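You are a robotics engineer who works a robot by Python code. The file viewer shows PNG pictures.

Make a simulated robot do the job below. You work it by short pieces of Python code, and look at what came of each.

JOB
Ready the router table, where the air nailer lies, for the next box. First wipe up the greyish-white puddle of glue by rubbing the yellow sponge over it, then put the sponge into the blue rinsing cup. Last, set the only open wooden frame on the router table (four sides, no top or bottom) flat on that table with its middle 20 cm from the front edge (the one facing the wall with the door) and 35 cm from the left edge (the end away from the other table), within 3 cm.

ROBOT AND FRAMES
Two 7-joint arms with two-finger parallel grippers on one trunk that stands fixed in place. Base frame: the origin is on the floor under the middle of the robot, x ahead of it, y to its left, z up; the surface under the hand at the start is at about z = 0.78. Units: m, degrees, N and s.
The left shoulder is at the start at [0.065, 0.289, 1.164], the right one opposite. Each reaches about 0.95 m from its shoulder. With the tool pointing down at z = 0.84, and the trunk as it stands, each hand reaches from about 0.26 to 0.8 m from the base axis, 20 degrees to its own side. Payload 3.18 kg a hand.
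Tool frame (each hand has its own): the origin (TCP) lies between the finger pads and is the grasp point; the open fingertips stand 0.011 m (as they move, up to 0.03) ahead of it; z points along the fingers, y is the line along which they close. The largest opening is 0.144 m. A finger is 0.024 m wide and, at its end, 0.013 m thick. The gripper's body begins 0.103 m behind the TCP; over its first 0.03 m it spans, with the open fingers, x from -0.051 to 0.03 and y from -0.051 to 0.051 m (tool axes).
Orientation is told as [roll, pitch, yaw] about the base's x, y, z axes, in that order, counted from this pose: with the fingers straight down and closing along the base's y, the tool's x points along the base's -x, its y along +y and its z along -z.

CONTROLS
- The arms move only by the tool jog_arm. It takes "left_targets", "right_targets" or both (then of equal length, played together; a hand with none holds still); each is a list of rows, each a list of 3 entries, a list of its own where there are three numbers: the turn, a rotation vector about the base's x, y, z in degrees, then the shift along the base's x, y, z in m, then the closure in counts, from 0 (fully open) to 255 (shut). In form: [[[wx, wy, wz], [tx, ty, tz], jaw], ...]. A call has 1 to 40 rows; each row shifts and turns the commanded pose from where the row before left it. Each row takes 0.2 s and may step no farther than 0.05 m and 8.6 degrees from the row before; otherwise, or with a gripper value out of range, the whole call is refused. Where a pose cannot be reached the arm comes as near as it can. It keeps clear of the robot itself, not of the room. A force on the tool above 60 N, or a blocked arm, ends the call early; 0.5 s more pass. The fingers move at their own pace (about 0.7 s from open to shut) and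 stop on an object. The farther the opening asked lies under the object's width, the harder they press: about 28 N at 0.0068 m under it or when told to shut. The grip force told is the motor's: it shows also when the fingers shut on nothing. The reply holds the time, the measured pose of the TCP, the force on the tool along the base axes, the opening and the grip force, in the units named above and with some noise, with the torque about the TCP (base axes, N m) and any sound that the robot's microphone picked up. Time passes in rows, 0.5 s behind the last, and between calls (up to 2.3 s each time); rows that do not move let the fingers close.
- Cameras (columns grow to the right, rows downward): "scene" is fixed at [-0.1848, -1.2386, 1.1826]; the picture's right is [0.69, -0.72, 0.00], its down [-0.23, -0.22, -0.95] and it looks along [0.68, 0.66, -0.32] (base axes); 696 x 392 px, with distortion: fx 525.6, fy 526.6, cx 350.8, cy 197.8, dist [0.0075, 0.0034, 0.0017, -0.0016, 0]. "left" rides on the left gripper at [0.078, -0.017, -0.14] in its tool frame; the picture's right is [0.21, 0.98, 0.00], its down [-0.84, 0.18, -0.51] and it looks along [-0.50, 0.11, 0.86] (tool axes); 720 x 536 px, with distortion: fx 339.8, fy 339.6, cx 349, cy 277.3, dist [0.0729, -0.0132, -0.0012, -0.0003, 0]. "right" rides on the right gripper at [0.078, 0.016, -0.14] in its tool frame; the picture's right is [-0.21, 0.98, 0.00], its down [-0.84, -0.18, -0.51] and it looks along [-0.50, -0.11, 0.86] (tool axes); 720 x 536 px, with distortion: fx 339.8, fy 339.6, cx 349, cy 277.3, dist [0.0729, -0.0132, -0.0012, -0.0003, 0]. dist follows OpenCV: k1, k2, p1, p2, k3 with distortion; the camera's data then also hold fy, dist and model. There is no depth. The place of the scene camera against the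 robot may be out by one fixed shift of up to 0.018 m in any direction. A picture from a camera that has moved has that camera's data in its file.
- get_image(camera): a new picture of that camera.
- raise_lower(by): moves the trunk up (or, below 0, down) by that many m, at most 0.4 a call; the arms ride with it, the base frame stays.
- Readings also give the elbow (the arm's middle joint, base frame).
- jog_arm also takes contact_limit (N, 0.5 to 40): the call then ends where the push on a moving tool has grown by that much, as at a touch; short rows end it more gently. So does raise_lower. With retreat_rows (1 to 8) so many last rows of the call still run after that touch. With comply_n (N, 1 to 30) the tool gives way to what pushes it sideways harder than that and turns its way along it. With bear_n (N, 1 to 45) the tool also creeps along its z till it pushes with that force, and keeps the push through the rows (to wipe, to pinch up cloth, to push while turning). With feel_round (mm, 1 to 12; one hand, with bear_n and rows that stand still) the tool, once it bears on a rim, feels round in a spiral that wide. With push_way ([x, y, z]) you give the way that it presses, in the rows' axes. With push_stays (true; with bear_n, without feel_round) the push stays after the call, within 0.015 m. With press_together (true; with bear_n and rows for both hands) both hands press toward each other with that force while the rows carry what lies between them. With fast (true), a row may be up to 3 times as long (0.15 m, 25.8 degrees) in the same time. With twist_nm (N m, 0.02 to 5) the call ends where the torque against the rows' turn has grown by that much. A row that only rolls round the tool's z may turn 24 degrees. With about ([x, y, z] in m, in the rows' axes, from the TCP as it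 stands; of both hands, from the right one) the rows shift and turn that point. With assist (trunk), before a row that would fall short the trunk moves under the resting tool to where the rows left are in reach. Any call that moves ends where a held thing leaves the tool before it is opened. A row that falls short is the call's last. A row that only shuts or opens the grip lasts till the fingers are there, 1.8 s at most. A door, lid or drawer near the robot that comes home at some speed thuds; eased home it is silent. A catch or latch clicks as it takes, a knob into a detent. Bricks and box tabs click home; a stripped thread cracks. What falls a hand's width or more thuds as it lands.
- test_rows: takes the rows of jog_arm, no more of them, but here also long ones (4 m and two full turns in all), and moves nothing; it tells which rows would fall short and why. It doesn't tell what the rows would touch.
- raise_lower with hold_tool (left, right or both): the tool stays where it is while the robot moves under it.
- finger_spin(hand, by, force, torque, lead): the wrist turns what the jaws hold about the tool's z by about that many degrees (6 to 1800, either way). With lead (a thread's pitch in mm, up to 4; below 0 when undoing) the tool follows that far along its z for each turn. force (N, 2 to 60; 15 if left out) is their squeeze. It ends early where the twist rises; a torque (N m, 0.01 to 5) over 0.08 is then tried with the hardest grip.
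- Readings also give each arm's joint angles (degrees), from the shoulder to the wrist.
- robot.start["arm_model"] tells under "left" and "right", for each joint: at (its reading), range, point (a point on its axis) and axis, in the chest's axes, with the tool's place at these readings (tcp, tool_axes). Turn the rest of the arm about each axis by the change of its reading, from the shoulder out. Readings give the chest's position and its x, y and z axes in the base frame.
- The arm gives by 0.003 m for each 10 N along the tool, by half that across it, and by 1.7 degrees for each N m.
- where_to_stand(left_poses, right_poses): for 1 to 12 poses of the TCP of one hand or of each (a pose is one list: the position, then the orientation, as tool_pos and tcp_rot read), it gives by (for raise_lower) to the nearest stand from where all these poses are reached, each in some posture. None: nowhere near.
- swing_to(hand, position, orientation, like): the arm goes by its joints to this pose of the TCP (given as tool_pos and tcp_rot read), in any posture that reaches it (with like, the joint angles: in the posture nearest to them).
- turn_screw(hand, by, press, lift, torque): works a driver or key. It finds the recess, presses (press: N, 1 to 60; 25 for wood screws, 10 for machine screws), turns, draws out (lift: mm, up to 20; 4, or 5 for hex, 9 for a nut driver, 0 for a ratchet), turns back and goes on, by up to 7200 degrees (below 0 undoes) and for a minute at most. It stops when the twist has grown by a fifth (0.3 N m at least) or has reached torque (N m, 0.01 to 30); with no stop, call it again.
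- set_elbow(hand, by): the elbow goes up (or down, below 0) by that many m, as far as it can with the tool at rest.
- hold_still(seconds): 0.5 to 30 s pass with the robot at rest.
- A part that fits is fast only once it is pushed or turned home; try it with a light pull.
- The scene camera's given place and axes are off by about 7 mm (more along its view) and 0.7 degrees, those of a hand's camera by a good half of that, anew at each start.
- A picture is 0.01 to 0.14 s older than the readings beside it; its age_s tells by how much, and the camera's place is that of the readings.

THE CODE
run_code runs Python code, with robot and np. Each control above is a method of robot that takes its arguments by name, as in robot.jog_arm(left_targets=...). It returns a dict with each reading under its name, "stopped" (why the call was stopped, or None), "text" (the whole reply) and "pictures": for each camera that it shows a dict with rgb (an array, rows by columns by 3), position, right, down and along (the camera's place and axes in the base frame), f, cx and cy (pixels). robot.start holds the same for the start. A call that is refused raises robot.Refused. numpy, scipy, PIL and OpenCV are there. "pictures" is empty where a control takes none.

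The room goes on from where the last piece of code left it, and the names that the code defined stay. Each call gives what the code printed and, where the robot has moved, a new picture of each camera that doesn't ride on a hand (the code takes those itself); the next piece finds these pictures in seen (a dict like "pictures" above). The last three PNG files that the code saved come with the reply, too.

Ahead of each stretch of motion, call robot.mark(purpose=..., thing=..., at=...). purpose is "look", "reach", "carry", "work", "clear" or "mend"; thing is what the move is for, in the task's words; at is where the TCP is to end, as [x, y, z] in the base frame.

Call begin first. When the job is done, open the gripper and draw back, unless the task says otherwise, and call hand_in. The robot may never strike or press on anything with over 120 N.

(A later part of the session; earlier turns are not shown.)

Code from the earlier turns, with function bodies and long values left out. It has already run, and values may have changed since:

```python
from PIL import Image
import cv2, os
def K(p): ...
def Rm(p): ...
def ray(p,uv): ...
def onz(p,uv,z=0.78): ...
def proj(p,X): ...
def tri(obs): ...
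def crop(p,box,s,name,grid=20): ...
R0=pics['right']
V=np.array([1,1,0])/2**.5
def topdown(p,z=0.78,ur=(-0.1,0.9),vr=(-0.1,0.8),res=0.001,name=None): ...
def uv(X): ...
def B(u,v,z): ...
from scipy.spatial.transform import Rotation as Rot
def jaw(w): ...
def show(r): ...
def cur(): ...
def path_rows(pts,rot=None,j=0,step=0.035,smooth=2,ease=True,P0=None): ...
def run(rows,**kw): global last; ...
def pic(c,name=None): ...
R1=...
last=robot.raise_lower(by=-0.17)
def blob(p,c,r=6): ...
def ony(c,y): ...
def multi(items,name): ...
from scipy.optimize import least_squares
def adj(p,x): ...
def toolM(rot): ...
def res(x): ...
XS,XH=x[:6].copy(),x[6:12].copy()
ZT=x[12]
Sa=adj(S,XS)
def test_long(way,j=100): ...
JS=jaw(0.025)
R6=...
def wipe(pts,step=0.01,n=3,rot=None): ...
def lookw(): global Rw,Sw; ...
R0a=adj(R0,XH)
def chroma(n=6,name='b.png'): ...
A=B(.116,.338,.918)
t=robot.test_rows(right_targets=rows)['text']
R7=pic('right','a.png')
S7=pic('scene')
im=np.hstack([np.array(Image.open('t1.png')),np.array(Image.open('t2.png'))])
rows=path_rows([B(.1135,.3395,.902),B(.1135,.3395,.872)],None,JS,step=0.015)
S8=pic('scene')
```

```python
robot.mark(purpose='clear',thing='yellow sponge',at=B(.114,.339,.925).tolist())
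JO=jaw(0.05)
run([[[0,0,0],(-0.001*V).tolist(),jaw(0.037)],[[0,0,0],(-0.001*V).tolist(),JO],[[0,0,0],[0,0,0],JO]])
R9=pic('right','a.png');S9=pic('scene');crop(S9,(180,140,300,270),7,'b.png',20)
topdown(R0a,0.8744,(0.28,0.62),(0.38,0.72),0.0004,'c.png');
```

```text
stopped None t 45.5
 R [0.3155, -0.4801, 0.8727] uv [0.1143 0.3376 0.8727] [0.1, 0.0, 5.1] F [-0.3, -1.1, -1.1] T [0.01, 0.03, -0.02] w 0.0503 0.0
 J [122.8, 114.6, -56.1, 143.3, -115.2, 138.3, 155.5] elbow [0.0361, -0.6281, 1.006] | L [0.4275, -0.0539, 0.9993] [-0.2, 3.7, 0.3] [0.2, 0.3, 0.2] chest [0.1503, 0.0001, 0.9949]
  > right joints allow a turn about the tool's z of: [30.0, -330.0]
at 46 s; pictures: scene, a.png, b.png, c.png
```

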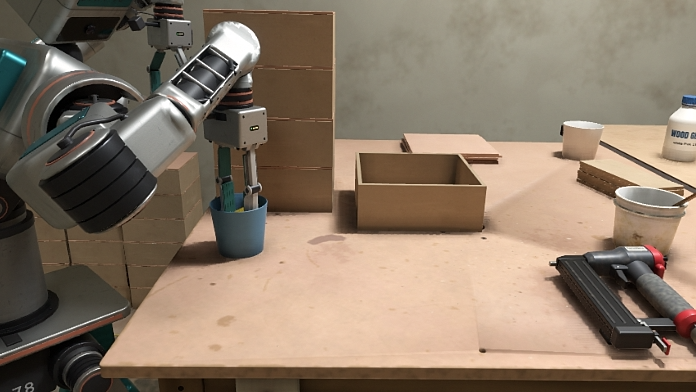

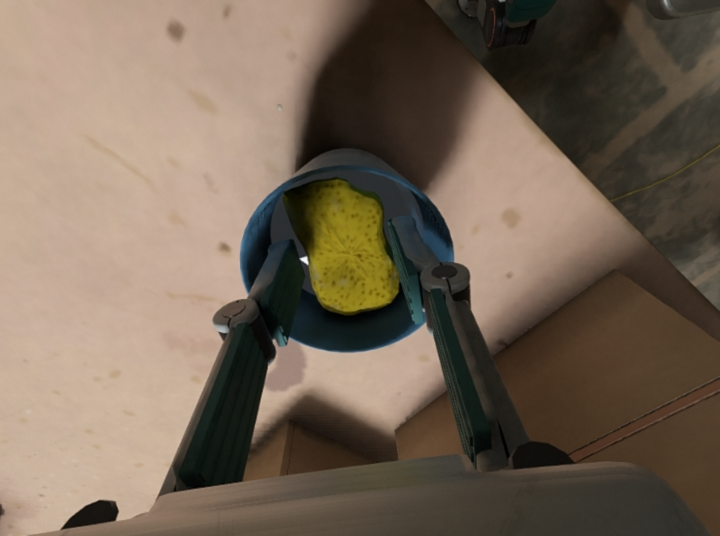

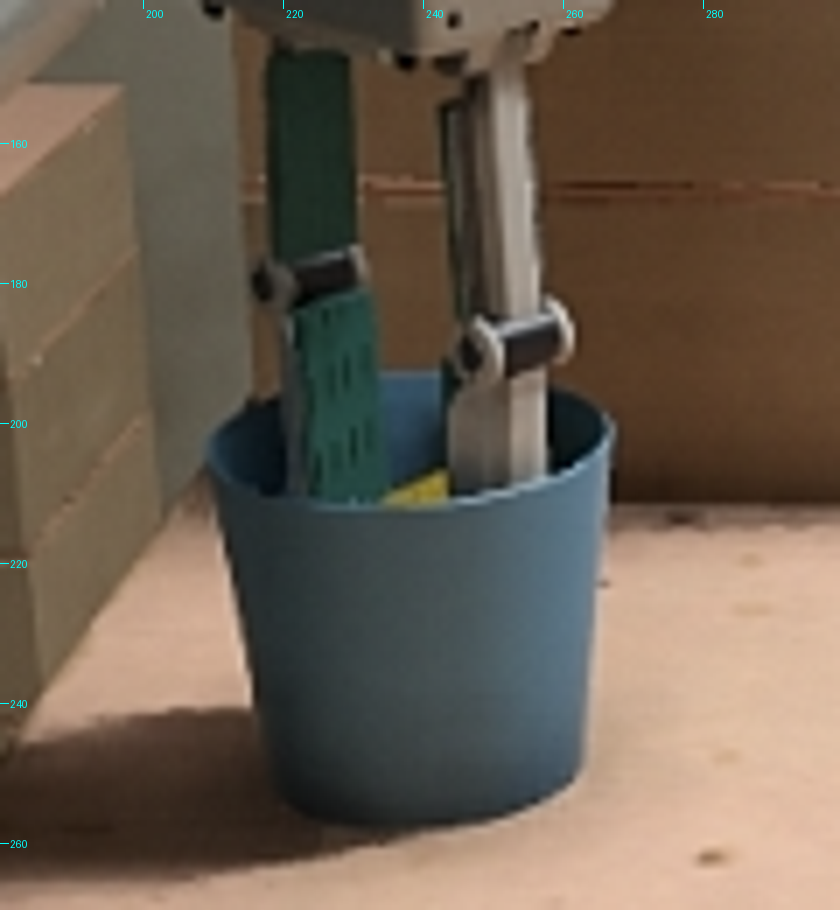

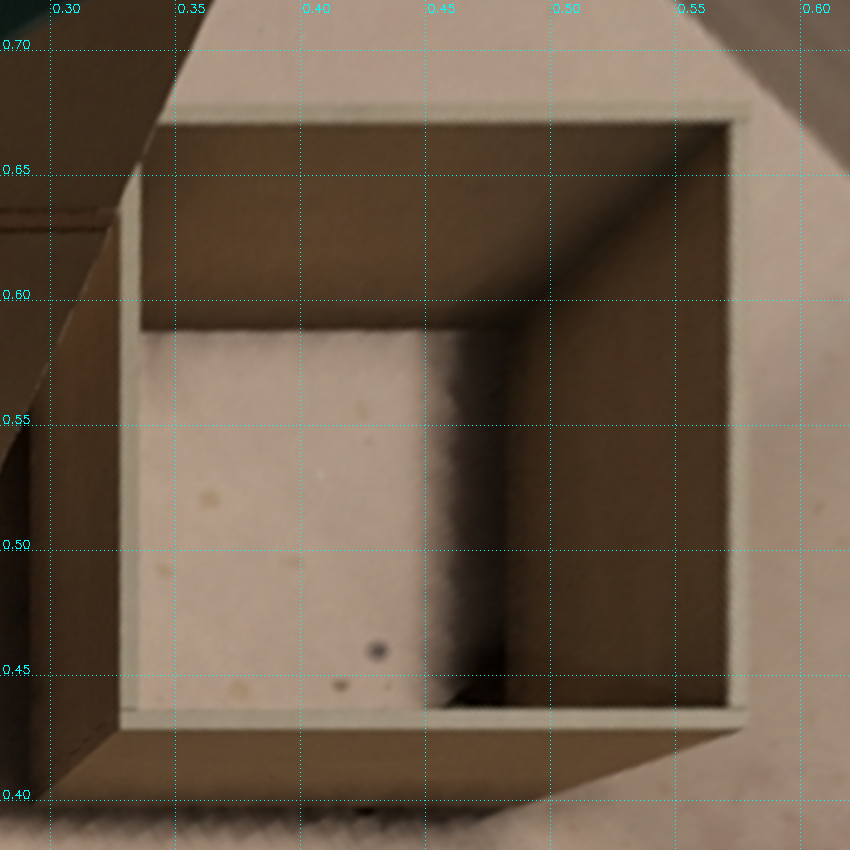

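```python
P,_=cur()
up=[[[0,0,0],[0,0,dz],JO] for dz in (0.006,0.014,0.02)]
A=B(.453,.4325,.918)
rows=path_rows([B(.13,.338,.93),B(.30,.36,.93),B(.44,.425,.928),A],[0,0,-45],JO,step=0.03,ease=False,P0=P+[0,0,0.04])
# soften the end
l=rows.pop();rows+=[[(np.array(l[0])*f).tolist(),(np.array(l[1])*f).tolist(),JO] for f in (0.65,0.35)]
t=robot.test_rows(right_targets=up+rows)['text'];print(len(rows),t)
if 'every row' in t:
    robot.mark(purpose='reach',thing='open wooden frame',at=B(.453,.4325,.848).tolist())
    run(up+rows)
    R10=pic('right','a.png');chroma()
    topdown(adj(R10,XH),0.8744,(0.30,0.62),(0.34,0.66),0.0004,'c.png')
```

```text
14 every row is in reach
stopped None t 50.0
 R [0.6241, -0.6529, 0.9174] uv [0.4547 0.4336 0.9174] [0.0, 0.0, -45.1] F [-1.2, 0.7, 0.2] T [-0.02, 0.02, -0.03] w 0.0503 0.1
 J [-21.6, 111.5, 71.9, 68.4, -135.3, 136.6, 172.4] elbow [0.3066, -0.6145, 1.0673] | L [0.4276, -0.0539, 0.9993] [-0.2, 3.7, 0.3] [0.2, -0.5, 0.0] chest [0.1504, 0.0001, 0.9948]
  > right joints allow a turn about the tool's z of: [0.0, -350.0]
at 50 s; pictures: scene, a.png, b.png, c.png
```

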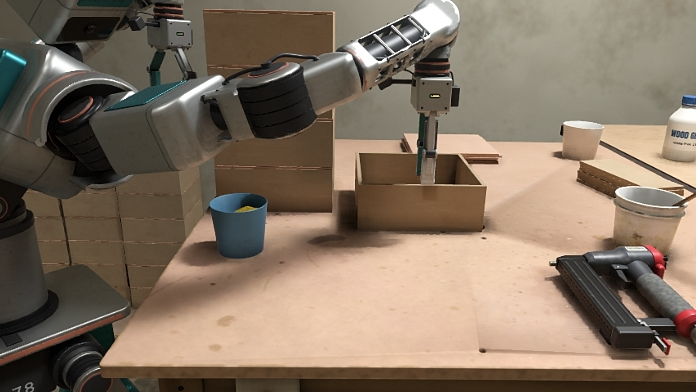

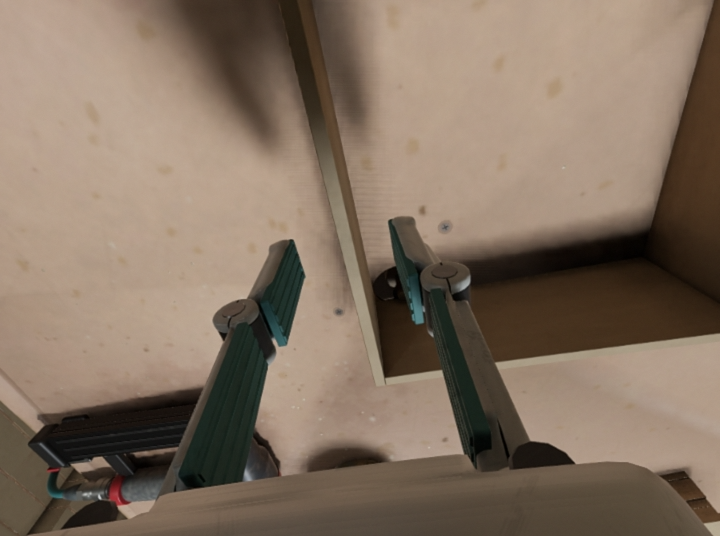

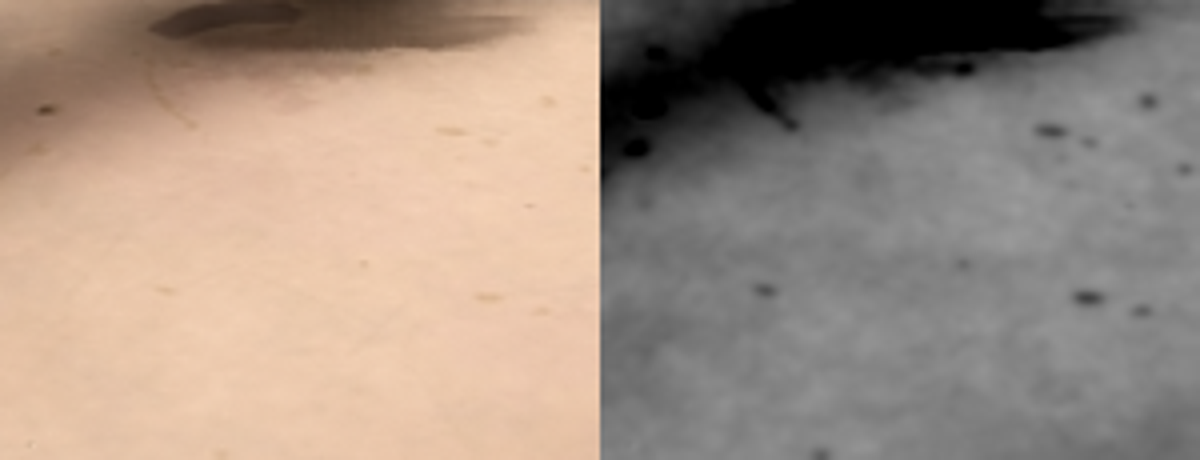

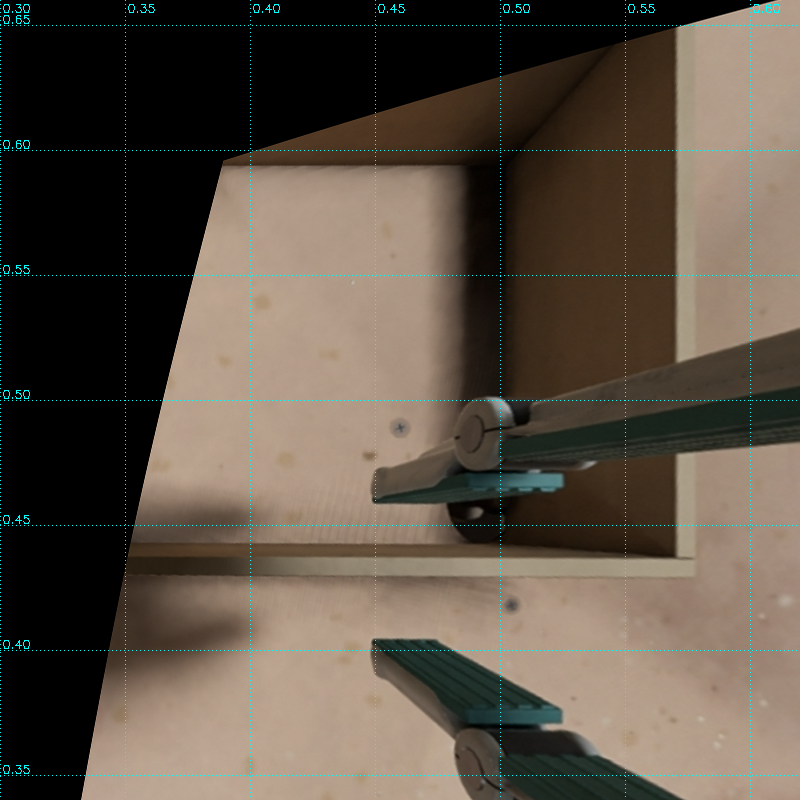

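```python
q=dict(R10);q['rgb']=(255*(R10['rgb']/255.)**0.5)
q1=dict(R1);q1['rgb']=(255*(R1['rgb']/255.)**0.5)
q0=dict(R0);q0['rgb']=(255*(R0['rgb']/255.)**0.5)
multi([(q,(355,250,425,320),7),(q1,(490,180,560,250),5),(q0,(290,320,360,390),5)],'a.png')
o=[0,0,-45]
test_long([(B(.453,.4335,.848),o),(B(.453,.4335,.885),o),(B(.43,.30,.885),o),(B(.353,.082,.88),o),(B(.353,.082,.846),o),(B(.353,.082,.93),o),(B(.33,.05,.99),o)],JO)
# table edges from the corrected cameras
for nm,p in (('S',Sa),('R0',R0a),('R1',adj(R1,XH)),('R7',adj(R7,XH)),('R6',adj(R6,XH))):
    im=topdown(p,ZT,(-0.05,0.6),(-0.05,0.55),0.001).astype(float)
    g=cv2.GaussianBlur(im[...,0],(0,0),1)
    out=[]
    for u in (0.1,0.25,0.35,0.45):
        c=g[:,int((u+.05)*1000)-5:int((u+.05)*1000)+5].mean(1);s=c[535:563]
        if s.min()>5: out.append(('front',u,round(0.55-(535+np.argmin(np.diff(s))+.5)/1000,4)))
    for v in (0.1,0.2,0.35,0.47):
        c=g[int((.55-v)*1000)-5:int((.55-v)*1000)+5].mean(0);s=c[37:68]
        if s.min()>5: out.append(('left',v,round((37+np.argmax(np.diff(s))+.5)/1000-.05,4)))
    print(nm,[(a,b,float(c)) for a,b,c in out])
```

```text
right hand would fall short: row 6, 7 (row 6: joint 1, 5 at its end (1 is at the shoulder); short by 0.008 m and 0.0 degrees; another posture of the arm reaches the last pose; with assist the robot looks for a place from which the rows are in reach)
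S [('front', 0.1, 0.0035), ('front', 0.25, 0.0035), ('front', 0.35, 0.0035), ('front', 0.45, 0.0035), ('left', 0.1, 0.0025), ('left', 0.2, 0.0025), ('left', 0.35, 0.0045), ('left', 0.47, 0.0035)]
R0 [('front', 0.35, 0.0045), ('left', 0.47, 0.0045)]
R1 [('front', 0.35, 0.0035), ('front', 0.45, 0.0035)]
R7 [('left', 0.35, 0.0035), ('left', 0.47, 0.0045)]
R6 [('front', 0.35, 0.0045), ('front', 0.45, 0.0045)]
at 50 s; pictures: scene, a.png
```

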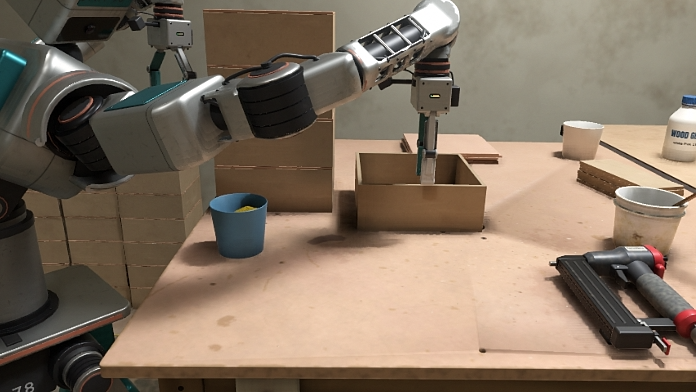

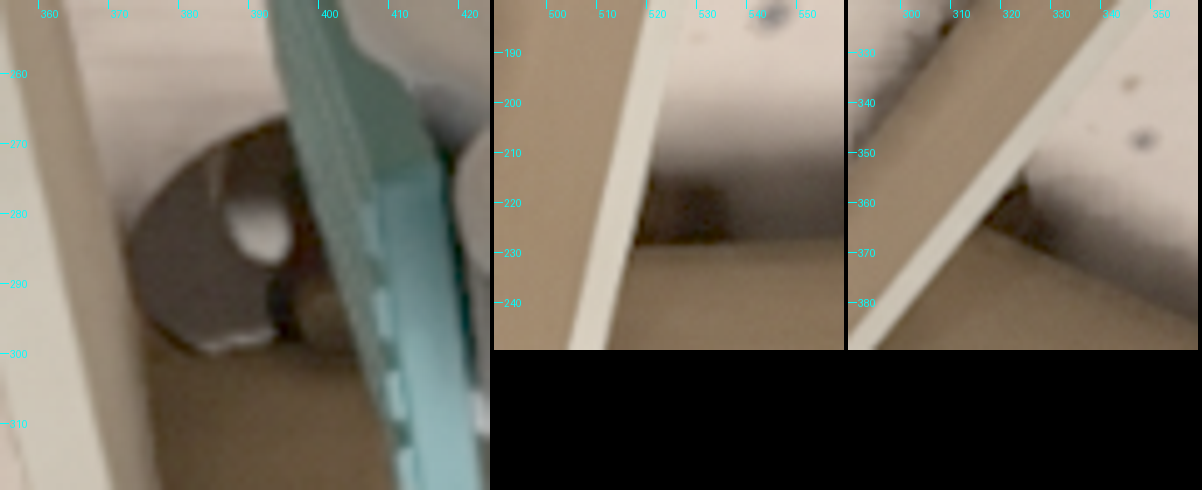

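```python
G=B(.4535,.4335,.848)
rows=path_rows([G],[0,0,-45],JO,step=0.028)
for r_ in rows[-2:]: r_[2]=jaw(0.035)
rows+=[[[0,0,0],[0,0,0],jaw(0.02)],[[0,0,0],[0,0,0],255],[[0,0,0],[0,0,0],255]]
run(rows)
Gp=cur()[0].copy()
R11=pic('right','a.png')
```

```text
stopped stopped in row 2 (left hand): the arm was blocked (arm near the robot's body); the commanded pose is now the measured one t 50.6
 R [0.6241, -0.6528, 0.9174] uv [0.4546 0.4337 0.9174] [0.0, 0.0, -45.1] F [-0.6, 0.0, 0.6] T [-0.01, 0.04, 0.02] w 0.0503 0.0
 J [-21.5, 111.5, 71.7, 68.4, -135.1, 136.4, 172.5] elbow [0.3066, -0.6145, 1.0673] | L [0.4274, -0.0537, 0.9995] [-0.2, 3.7, 0.3] [-0.3, 0.3, -0.1] chest [0.1502, 0.0003, 0.9948]
  > right joints allow a turn about the tool's z of: [0.0, -350.0]
  > stops so far: 1
  > stopped in row 2 (left hand): the arm was blocked (arm near the robot's body); the commanded pose is now the measured one
at 51 s; pictures: scene, a.png
```

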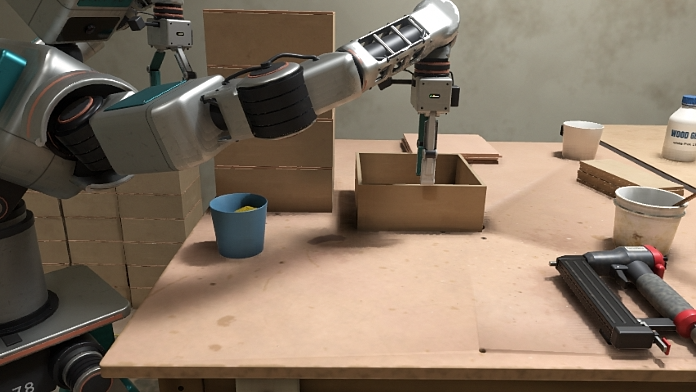

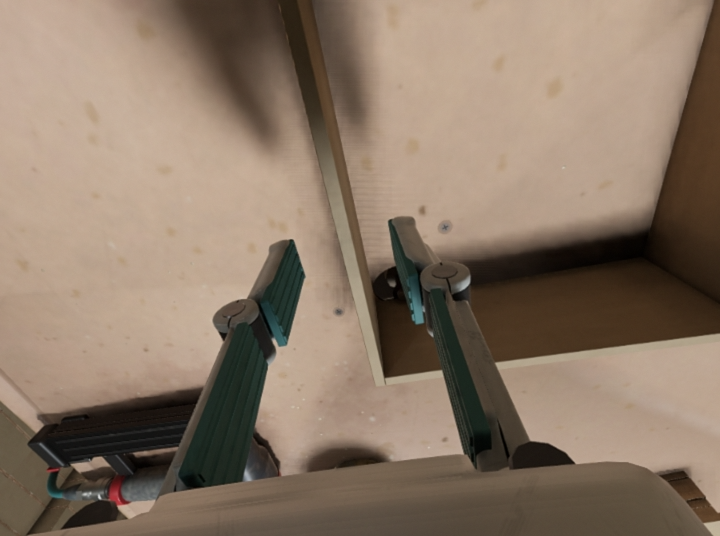

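```python
print(last['text'])
print(robot.test_rows(right_targets=rows)['text'])
for stp in (0.028,0.015):
    print(robot.test_rows(right_targets=path_rows([G],[0,0,-45],JO,step=stp))['text'])
print(robot.test_rows(right_targets=path_rows([G],[0,0,-42],JO,step=0.02))['text'])
L3=pic('left','a.png');S11=pic('scene');crop(S11,(0,0,300,220),4,'b.png')
```

```text
time_s: 50.6
left_tool_pos: [0.4274, -0.0537, 0.9995]
left_tcp_rot: [-0.2, 3.7, 0.3]
left_ft_force: [-0.3, 0.3, -0.1]
left_wrist_torque: [0.0, -0.03, -0.01]
left_gripper_width: 0.144
left_grip_force: 0.0
left_joint angles: [157.3, 3.2, -78.7, 96.3, -92.8, 119.7, -121.1]
left_elbow: [0.4708, 0.2777, 1.1881]
right_tool_pos: [0.6241, -0.6528, 0.9174]
right_tcp_rot: [0.0, 0.0, -45.1]
right_ft_force: [-0.6, 0.0, 0.6]
right_wrist_torque: [-0.01, 0.04, 0.02]
right_gripper_width: 0.0503
right_grip_force: 0.0
right_joint angles: [-21.5, 111.5, 71.7, 68.4, -135.1, 136.4, 172.5]
right_elbow: [0.3066, -0.6145, 1.0673]
right joints allow a turn about the tool's z of: [0.0, -350.0]
trunk travel left (down, up): [-0.076, 0.294]
chest position: [0.1502, 0.0003, 0.9948]
chest axes: [[0.8241, -0.0001, -0.5664], [0.0, 1.0, -0.0002], [0.5664, 0.0002, 0.8241]]
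stops so far: 1
stopped in row 2 (left hand): the arm was blocked (arm near the robot's body); the commanded pose is now the measured one
every row is in reach
every row is in reach
every row is in reach
every row is in reach
at 51 s; pictures: scene, a.png, b.png
```

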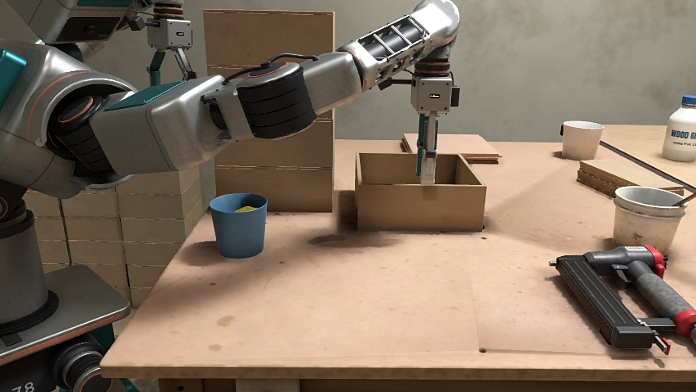

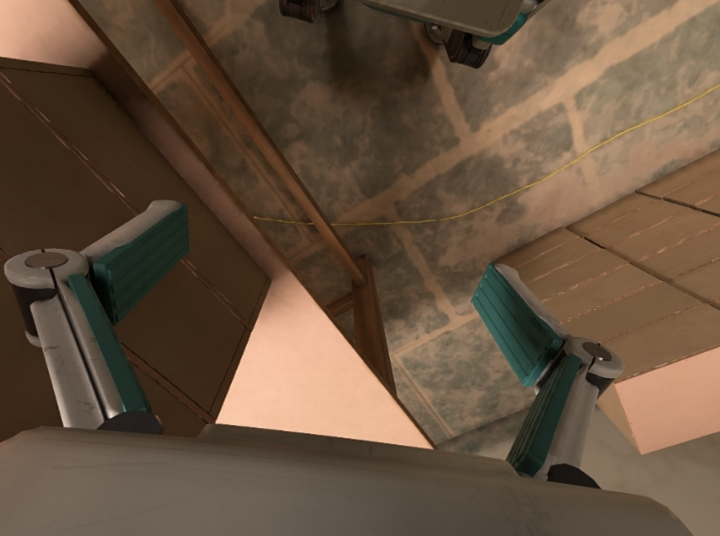

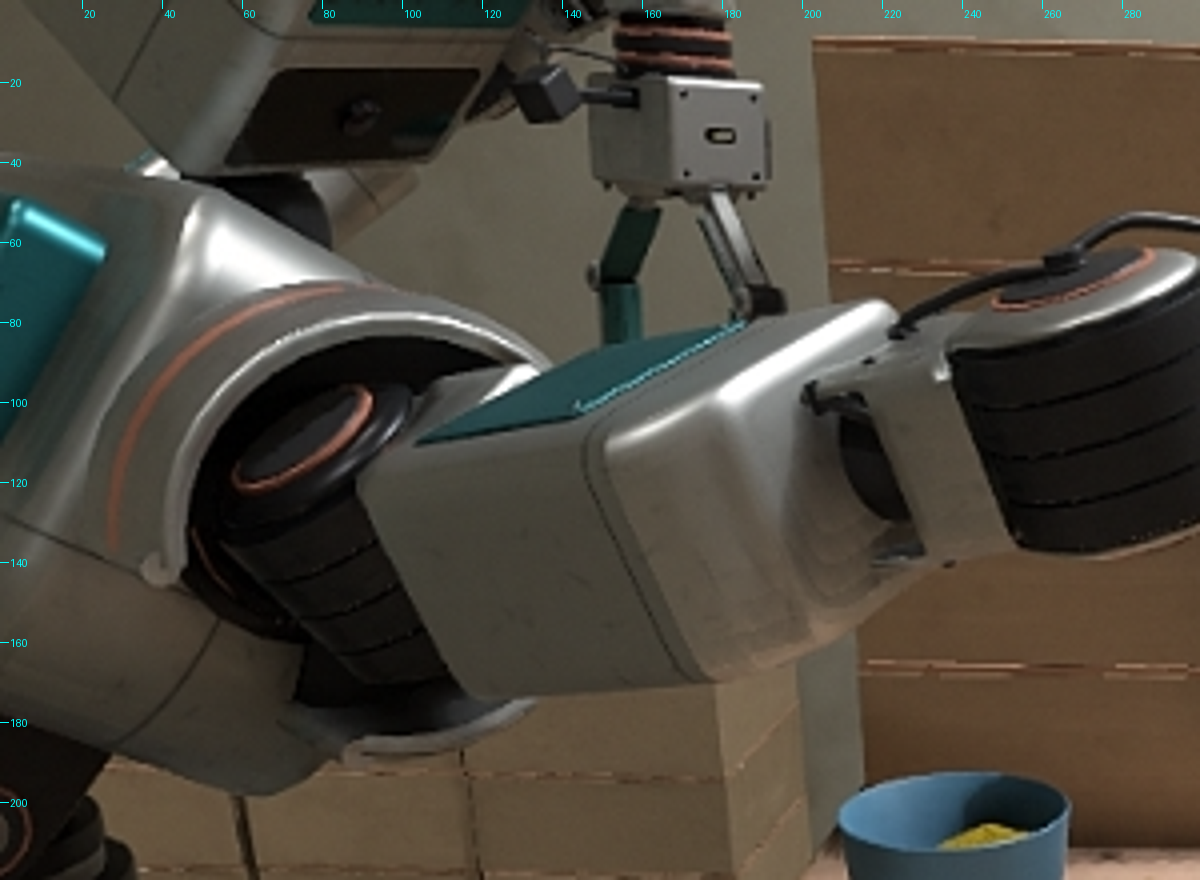

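```python
robot.mark(purpose='mend',thing='open wooden frame',at=cur()[0].tolist())
last=robot.raise_lower(by=0.05,hold_tool='right');show(last)
test_long([(B(.453,.4335,.848),o),(B(.453,.4335,.89),o),(B(.43,.30,.89),o),(B(.353,.082,.88),o),(B(.353,.082,.846),o),(B(.353,.082,.93),o),(B(.35,.07,.97),o)],JO)
```

```text
stopped None t 52.5
 R [0.6239, -0.6534, 0.9165] uv [0.4549 0.4331 0.9165] [-0.1, 0.1, -45.1] F [0.3, -0.3, -0.7] T [-0.04, -0.07, 0.01] w 0.0503 0.1
 J [-54.6, 113.8, 94.0, 64.1, -142.1, 134.2, 172.9] elbow [0.3042, -0.6105, 1.0781] | L [0.428, -0.0537, 1.0476] [-0.2, 3.9, 0.3] [0.5, -0.4, -0.4] chest [0.1134, -0.0003, 1.0466]
  > stops so far: 1
right hand would fall short: row 1, 7 (row 1: joint 1, 7 at its end (1 is at the shoulder); short by 0.036 m and 0.0 degrees; another posture of the arm reaches the last pose; with assist the robot looks for a place from which the rows are in reach)
at 52 s; pictures: scene
```

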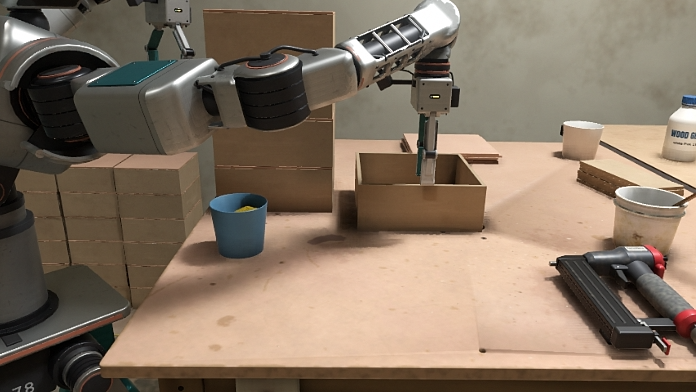

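```python
def lean(a,yaw=-45): return (Rot.from_rotvec(V*a,degrees=True)*Rot.from_euler('z',yaw,degrees=True)).as_euler('xyz',degrees=True).tolist()
am=robot.start['arm_model']['right']
def fk(q,r):
    Rt=np.eye(3);t=np.zeros(3);el=None
    for i in range(7):
        p=np.array(am['point'][i]);Ri=Rot.from_rotvec(np.array(am['axis'][i])*(q[i]-am['at'][i]),degrees=True).as_matrix()
        if i==3: el=Rt@p+t
        t=Rt@(p-Ri@p)+t;Rt=Rt@Ri
    Cx=np.array(r['chest axes']).T;c=np.array(r['chest position'])
    return c+Cx@(Rt@np.array(am['tcp'])+t),Cx@Rt@np.array(am['tool_axes']).T,c+Cx@el
print(fk(last['right_joint angles'],last))
for a in (0,-15,-8,8,15):
    for u in (.454,.47):
        print(a,u,robot.test_rows(right_targets=path_rows([B(u,.4335,.85)],lean(a),JO,step=0.025))['text'][:170])
```

```text
(array([ 0.6245, -0.6534,  0.916 ]), array([[-0.7074,  0.7069, -0.003 ],
       [ 0.7069,  0.7073, -0.0012],
       [ 0.0012, -0.003 , -1.0001]]), array([ 0.3029, -0.6093,  1.0775]))
0 0.454 right hand would fall short: row 3, 4 (row 3: joint 1, 7 at its end (1 is at the shoulder); short by 0.025 m and 0.0 degrees; another posture of the arm reaches the last 
0 0.47 right hand would fall short: row 4 (row 4: joint 1, 7 at its end (1 is at the shoulder); short by 0.018 m and 0.0 degrees; another posture of the arm reaches the last pos
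-15 0.454 right hand would fall short: row 2, 3, 4 (row 2: joint 1, 7 at its end (1 is at the shoulder); short by 0.021 m and 5.0 degrees; another posture of the arm reaches the la
-15 0.47 right hand would fall short: row 2, 3, 4, 5 (row 2: joint 1, 7 at its end (1 is at the shoulder); short by 0.01 m and 2.0 degrees; another posture of the arm reaches the 
-8 0.454 right hand would fall short: row 2, 3, 4 (row 2: joint 1, 7 at its end (1 is at the shoulder); short by 0.016 m and 2.0 degrees; another posture of the arm reaches the la
-8 0.47 right hand would fall short: row 2, 3, 4, 5 (row 2: joint 1, 7 at its end (1 is at the shoulder); short by 0.004 m and 1.0 degrees; another posture of the arm reaches the
8 0.454 every row is in reach
8 0.47 every row is in reach
15 0.454 every row is in reach
15 0.47 every row is in reach
at 52 s; pictures: scene
```

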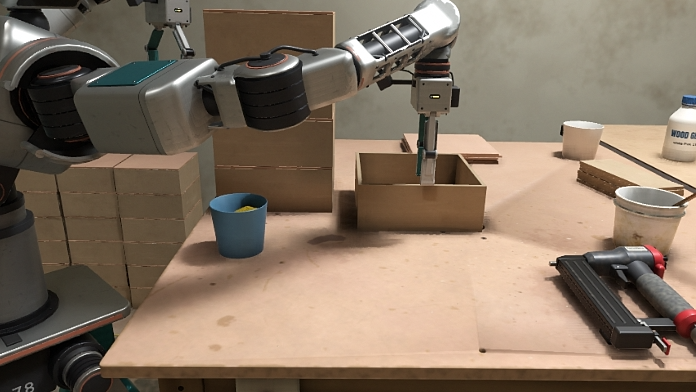

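```python
def carry_rows(P0,j=255):
    u0,v0,z0=uv(P0)
    return path_rows([B(u0,v0,z0+.045),B(u0-.01,.30,z0+.045),B(.3535,.0825,z0+.04),B(.3535,.0825,z0+.02)],None,j,step=0.03,P0=P0)
for a in (4,6,8,12):
    G=B(.454,.4335,.85)
    rr=path_rows([G],lean(a),JO,step=0.025)+carry_rows(G)+[[[0,0,0],[0,0,-.011],255]]*2+[[[0,0,0],[0,0,.02],JO]]*4
    print(a,len(rr),robot.test_rows(right_targets=rr)['text'][:200])
rng=np.array(am['range'])
def ik(P,rot,q0,fix=None):
    M=toolM(rot)
    def f(q):
        p,R_,e=fk(q,last);r=list((p-P)*1000)+list(Rot.from_matrix(R_@M.T).as_rotvec(degrees=True)*3)
        return r+[q[0]-fix]
    s=least_squares(f,q0);return s.x,fk(s.x,last)[2],s.cost
for a in (0,8):
  for P in (B(.454,.4335,.85),B(.44,.3,.895),B(.3535,.0825,.89),B(.3535,.0825,.85)):
    q=np.array(last['right_joint angles']);print(a,uv(P))
    for j1 in (-64,-30,0,40,90,130,160):
        q,e,c=ik(P,lean(a),q,j1);print('   ',q.round(0),e.round(3),round(c,2),'margin',np.minimum(q-rng[:,0],rng[:,1]-q).min().round(1))
```

```text
4 31 right hand would fall short: row 4, 31 (row 4: joint 1, 7 at its end (1 is at the shoulder); short by 0.01 m and 0.0 degrees; another posture of the arm reaches the last pose; with assist the robot lo
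6 31 right hand would fall short: row 31 (row 31: joint 1, 5 at its end (1 is at the shoulder); short by 0.012 m and 0.0 degrees; another posture of the arm reaches the last pose; with assist the robot loo
8 31 right hand would fall short: row 31 (row 31: joint 1, 5 at its end (1 is at the shoulder); short by 0.022 m and 0.0 degrees; another posture of the arm reaches the last pose; with assist the robot loo
12 31 every row is in reach
0 [0.454  0.4335 0.85  ]
    [ -64.  111.   97.   68. -135.  123.  182.] [ 0.292 -0.617  1.05 ] 0.0 margin -9.7
    [ -30.  116.   43.   68. -102.  101.  191.] [ 0.291 -0.605  1.128] 0.0 margin -18.9
    [-15. 134.  -0.  72. -60.  75. 189.] [ 0.312 -0.551  1.218] 128.06 margin -17.4
    [ -8. 130.   0.  78. -66.  71. 196.] [ 0.28  -0.569  1.22 ] 1389.22 margin -23.8
    [  3. 120.   0.  88. -80.  69. 204.] [ 0.223 -0.605  1.198] 4808.95 margin -32.4
    [ 130.   68. -104.   68. -123.  114.  186.] [ 0.289 -0.616  1.078] 0.0 margin -14.3
    [ 160.   55. -162.   68.  -80.   88.  191.] [ 0.303 -0.581  1.177] 0.0 margin -19.1
0 [0.44  0.3   0.895]
    [ -64.   98.  105.   72. -146.  136.  163.] [ 0.209 -0.646  1.05 ] 0.0 margin 2.0
    [ -30.   98.   65.   72. -134.  128.  169.] [ 0.202 -0.646  1.075] 0.0 margin 3.3
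    [   0.  104.   24.   72. -116.  115.  175.] [ 0.197 -0.639  1.119] 0.0 margin -3.4
    [  27.  100.    0.   81. -116.  109.  181.] [ 0.158 -0.647  1.105] 295.31 margin -9.0
    [  90.   80.  -43.   72. -160.  146.  155.] [ 0.218 -0.644  1.027] 0.0 margin 3.5
    [ 130.   83.  -91.   72. -142.  133.  165.] [ 0.206 -0.646  1.06 ] 0.0 margin 6.6
    [ 160.   81. -128.   72. -130.  125.  170.] [ 0.201 -0.645  1.084] 0.0 margin 1.5
0 [0.3535 0.0825 0.89  ]
    [ -64.   71.  105.   80. -146.  137.  143.] [ 0.041 -0.643  1.043] 0.0 margin 2.0
    [ -30.   72.   87.   80. -185.  167.  116.] [ 0.067 -0.645  0.988] 0.0 margin -21.1
    [ -17.   70.   80.   81. -204.  180.  101.] [ 0.075 -0.642  0.964] 222.27 margin -39.6
    [  -6.   69.   74.   81. -209.  180.   99.] [ 0.088 -0.639  0.944] 1493.42 margin -45.4
    [  90.  113.  -63.   80. -222.  241.   55.] [ 0.032 -0.635  1.097] 0.0 margin -76.6
    [ 130.  108.  -82.   80. -220.  213.   74.] [ 0.05  -0.644  1.019] 0.0 margin -56.4
    [ 156.  108.  -97.   80. -201.  180.  102.] [ 0.071 -0.644  0.978] 11.32 margin -36.7
0 [0.3535 0.0825 0.85  ]
    [ -64.   69.   99.   82. -137.  126.  151.] [ 0.032 -0.64   1.039] 0.0 margin 2.0
    [ -30.   69.   82.   82. -169.  150.  132.] [ 0.055 -0.64   0.976] 0.0 margin -5.0
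    [ -10.   67.   72.   82. -208.  180.  100.] [ 0.078 -0.636  0.938] 60.17 margin -43.9
    [  -1.   66.   68.   81. -214.  180.   97.] [ 0.092 -0.632  0.92 ] 1061.02 margin -49.5
    [  90.  113.  -70.   82. -226.  250.   50.] [ 0.029 -0.635  1.095] 0.0 margin -86.3
    [ 130.  110.  -88.   82. -228.  225.   65.] [ 0.039 -0.641  1.012] 0.0 margin -64.2
    [ 160.  111. -103.   82. -221.  199.   83.] [ 0.065 -0.639  0.958] 0.0 margin -57.0
8 [0.454  0.4335 0.85  ]
    [ -64.  117.   97.   55. -138.  132.  169.] [ 0.323 -0.6    1.052] 0.0 margin 2.0
    [-30. 127.  26.  55. -81. 102. 179.] [ 0.332 -0.572  1.153] 0.0 margin -6.7
    [-21. 136.  -0.  62. -54.  86. 178.] [ 0.337 -0.542  1.204] 273.9 margin -6.4
    [-14. 133.  -0.  70. -58.  79. 185.] [ 0.307 -0.557  1.215] 1778.88 margin -13.4
    [ -5. 126.  -0.  79. -67.  74. 194.] [ 0.261 -0.583  1.213] 5517.74 margin -21.9
    [ 130.   63. -108.   55. -119.  121.  176.] [ 0.321 -0.598  1.085] 0.0 margin -3.5
    [ 155.   42. -180.   57.  -52.   90.  174.] [ 0.353 -0.535  1.194] 15.05 margin -33.0
8 [0.44  0.3   0.895]
    [ -64.  103.  106.   61. -157.  150.  147.] [ 0.244 -0.636  1.053] 0.0 margin 2.0
    [ -30.  104.   58.   61. -129.  132.  160.] [ 0.235 -0.635  1.095] 0.0 margin 11.9
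    [ -4. 121.   0.  62. -81. 103. 168.] [ 0.245 -0.601  1.19 ] 11.72 margin 3.7
    [ 12. 111.   0.  73. -95. 103. 177.] [ 0.189 -0.628  1.163] 686.43 margin -4.9
    [  92.   74.  -39.   62. -197.  180.  118.] [ 0.253 -0.633  1.018] 6.74 margin -32.8
    [ 130.   77.  -93.   61. -213.  218.   85.] [ 0.24  -0.637  1.069] 0.0 margin -53.6
    [ 160.   73. -138.   61. -210.  234.   73.] [ 0.234 -0.632  1.114] 0.0 margin -69.8
8 [0.3535 0.0825 0.89  ]
    [ -64.   77.  106.   71. -159.  153.  128.] [ 0.077 -0.65   1.045] 0.0 margin 2.0
    [ -36.   77.   87.   72. -194.  180.  101.] [ 0.086 -0.65   1.01 ] 33.35 margin -30.4
    [ -23.   75.   79.   73. -199.  180.  100.] [ 0.091 -0.649  0.991] 458.07 margin -35.0
    [ 40. 121. -50.  71. -81. 100. 151.] [ 0.103 -0.613  1.205] 0.0 margin 20.6
    [  90.  106.  -60.   71. -136.  136.  141.] [ 0.069 -0.646  1.083] 0.0 margin 27.5
    [ 130.  103.  -83.   71. -174.  164.  117.] [ 0.084 -0.651  1.028] 0.0 margin -10.3
    [ 149.  104.  -96.   72. -196.  180.  101.] [ 0.087 -0.65   1.003] 117.34 margin -32.0
8 [0.3535 0.0825 0.85  ]
    [ -64.   75.   99.   72. -145.  139.  140.] [ 0.068 -0.649  1.04 ] 0.0 margin 2.0
    [ -30.   75.   78.   72. -177.  161.  119.] [ 0.083 -0.648  0.994] 0.0 margin -12.9
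    [ -14.   73.   69.   72. -202.  180.   99.] [ 0.095 -0.646  0.972] 146.58 margin -37.9
    [  36.   87.    6.   46. -194.  180.   90.] [ 0.165 -0.653  1.033] 890.33 margin -29.7
    [  90.  107.  -67.   72. -126.  125.  148.] [ 0.065 -0.645  1.081] 0.0 margin 23.6
    [ 130.  105.  -90.   72. -156.  146.  133.] [ 0.073 -0.649  1.021] 0.0 margin 7.8
    [ 159.  106. -107.   72. -199.  180.  100.] [ 0.089 -0.647  0.982] 0.35 margin -35.0
at 52 s; pictures: scene
```

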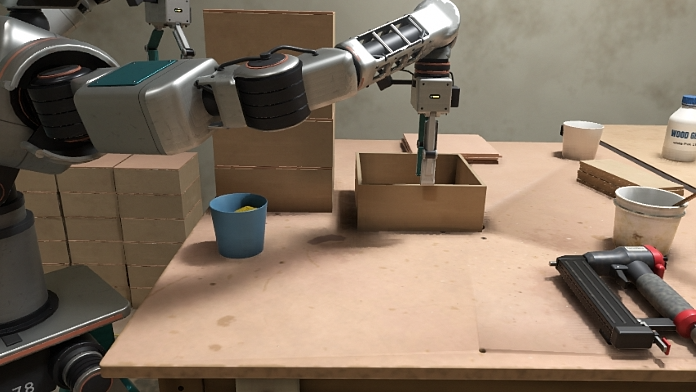

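```python
G=B(.454,.4335,.85)
rows=path_rows([G],lean(8),JO,step=0.025)
for r_ in rows[-2:]: r_[2]=jaw(0.035)
rows+=[[[0,0,0],[0,0,0],jaw(0.02)],[[0,0,0],[0,0,0],255],[[0,0,0],[0,0,0],255]]
robot.mark(purpose='reach',thing='open wooden frame',at=G.tolist())
run(rows)
Gp,Gr=cur()
R11=pic('right','a.png')
print(robot.test_rows(right_targets=carry_rows(Gp))['text'])
```

```text
stopped None t 54.9
 R [0.6246, -0.6536, 0.8512] uv [0.4555 0.4335 0.8512] [0.3, 7.6, -44.9] F [-0.4, -0.3, -0.4] T [0.02, -0.02, -0.02] w 0.0082 27.9
 J [-58.6, 116.7, 87.5, 55.0, -130.3, 127.6, 171.9] elbow [0.3191, -0.5997, 1.067] | L [0.4281, -0.0537, 1.0481] [0.0, 3.8, 0.4] [-0.7, -1.0, 0.0] chest [0.1135, -0.0003, 1.0467]
  > right joints allow a turn about the tool's z of: [0.0, -350.0]
  > stops so far: 1
every row is in reach
at 55 s; pictures: scene, a.png
```

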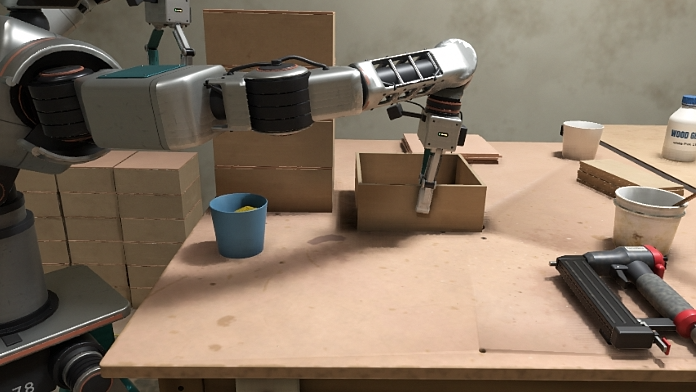

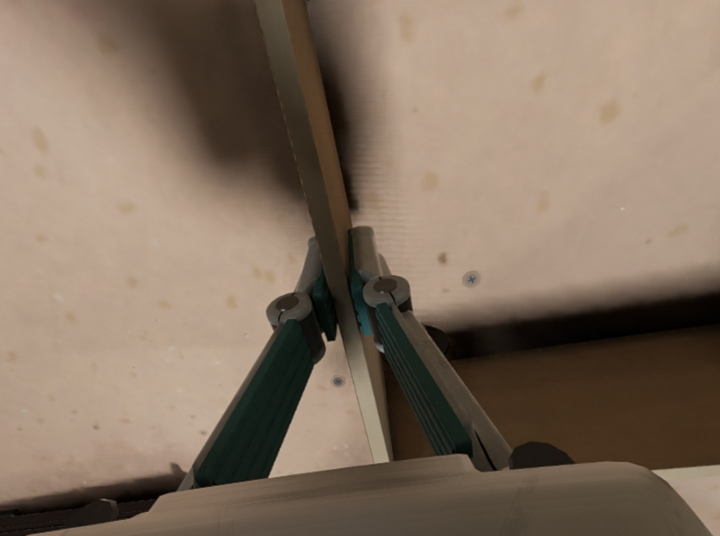

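```python
robot.mark(purpose='carry',thing='open wooden frame',at=B(.355,.0825,.851).tolist())
run(path_rows([Gp+[0,0,0.042]],None,255,step=0.016))
R12=pic('right','a.png');S12=pic('scene');crop(S12,(330,100,520,260),6,'b.png')
```

```text
stopped None t 56.2
 R [0.6243, -0.6541, 0.8914] uv [0.4557 0.4329 0.8914] [-0.9, 7.6, -45.0] F [0.3, 0.2, -5.1] T [-0.5, 0.49, -0.05] w 0.0082 27.8
 J [-51.5, 118.6, 82.2, 52.9, -133.1, 133.7, 167.5] elbow [0.3296, -0.5929, 1.0884] | L [0.4284, -0.054, 1.0481] [0.0, 3.8, 0.4] [0.0, -0.1, -0.1] chest [0.1139, -0.0006, 1.0466]
  > right joints allow a turn about the tool's z of: [10.0, -340.0]
  > stops so far: 1
at 56 s; pictures: scene, a.png, b.png
```

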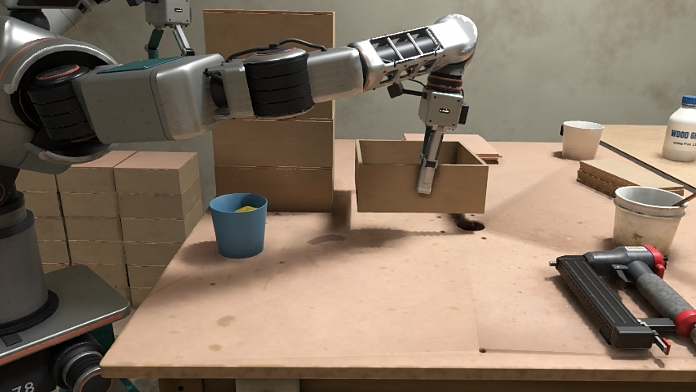

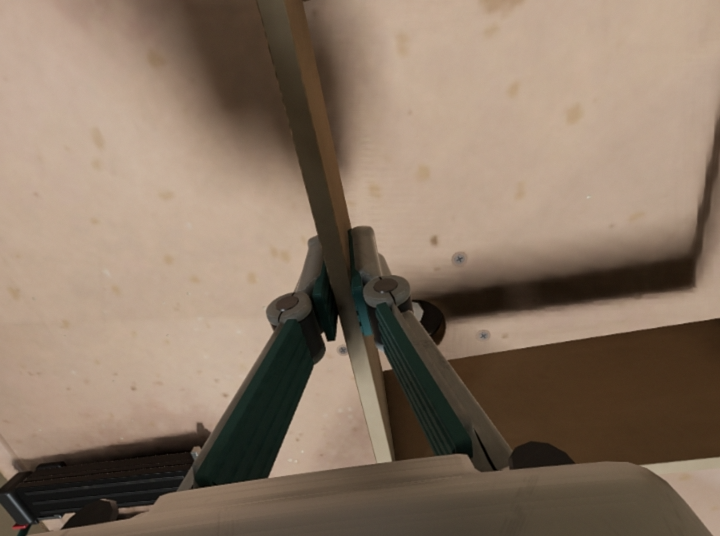

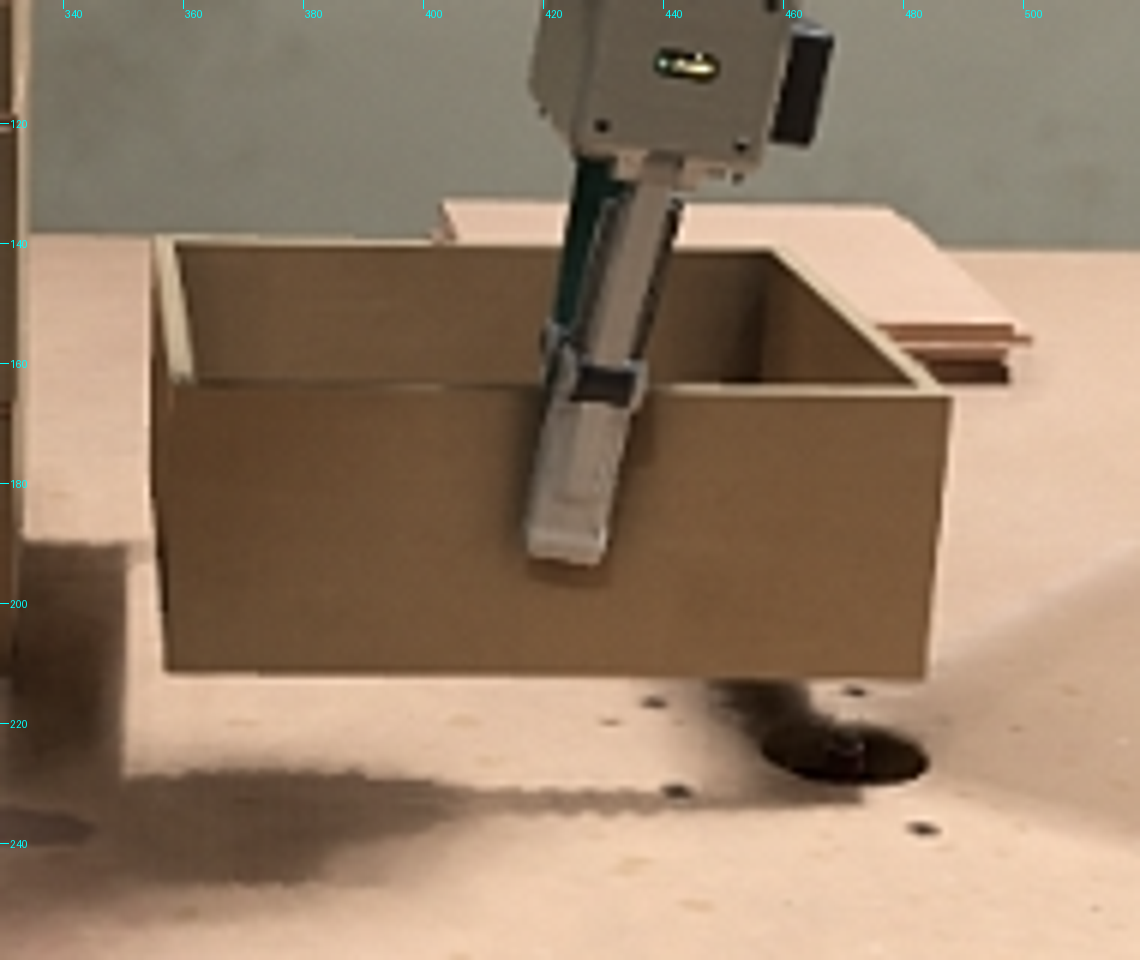

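```python
rows=path_rows([B(.45,.27,.892),B(.362,.095,.888),B(.356,.0825,.863)],None,255,step=0.035)
down=[[[0,0,0],[0,0,-0.0045],255]]*3
t=robot.test_rows(right_targets=rows+down)['text'];print(len(rows),t)
print([uv(p).round(3).tolist() for p in cur()[0]+np.cumsum([r[1] for r in rows],0)])
if 'every row' in t:
    r=run(rows)
    if r['stopped'] is None:
        dz=0.8485-cur()[0][2]
        run([[[0,0,0],[0,0,dz/3],255]]*3+[[[0,0,0],[0,0,0],255]]*2,contact_limit=9)
    R13=pic('right','a.png');S13=pic('scene')
    topdown(adj(S13,XS),0.8744,(0.18,0.53),(0.03,0.38),0.0004,'b.png')
```

```text
17 every row is in reach
[[0.456, 0.429, 0.891], [0.455, 0.418, 0.891], [0.455, 0.402, 0.892], [0.454, 0.38, 0.892], [0.453, 0.354, 0.892], [0.45, 0.324, 0.892], [0.446, 0.293, 0.892], [0.438, 0.261, 0.891], [0.427, 0.23, 0.891], [0.414, 0.199, 0.89], [0.4, 0.171, 0.89], [0.387, 0.145, 0.888], [0.375, 0.121, 0.886], [0.366, 0.102, 0.883], [0.359, 0.089, 0.876], [0.357, 0.084, 0.866], [0.356, 0.082, 0.863]]
stopped None t 60.5
 R [0.3045, -0.8304, 0.8645] uv [0.3542 0.0821 0.8645] [-0.2, 8.1, -45.0] F [0.0, -0.7, -5.6] T [-0.48, 0.45, -0.02] w 0.0082 28.0
 J [-55.8, 76.1, 96.5, 71.8, -157.2, 148.8, 131.3] elbow [0.0744, -0.6483, 1.0307] | L [0.428, -0.0519, 1.0485] [0.0, 3.8, 0.4] [-1.2, 0.2, -1.1] chest [0.1138, 0.0001, 1.0457]
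  > right joints allow a turn about the tool's z of: [40.0, -310.0]
  > stops so far: 1
stopped None t 61.7
 R [0.3055, -0.8301, 0.8519] uv [0.3547 0.083  0.8519] [1.2, 8.0, -44.8] F [-0.8, -0.7, -0.3] T [-0.03, -0.01, -0.03] w 0.0082 27.9
 J [-52.3, 75.7, 92.2, 71.1, -153.8, 145.3, 133.3] elbow [0.0742, -0.6481, 1.0227] | L [0.428, -0.0548, 1.0484] [0.0, 3.8, 0.4] [0.0, 1.4, 0.5] chest [0.1138, 0.0004, 1.0457]
  > right joints allow a turn about the tool's z of: [40.0, -310.0]
  > stops so far: 1
at 62 s; pictures: scene, a.png, b.png
```

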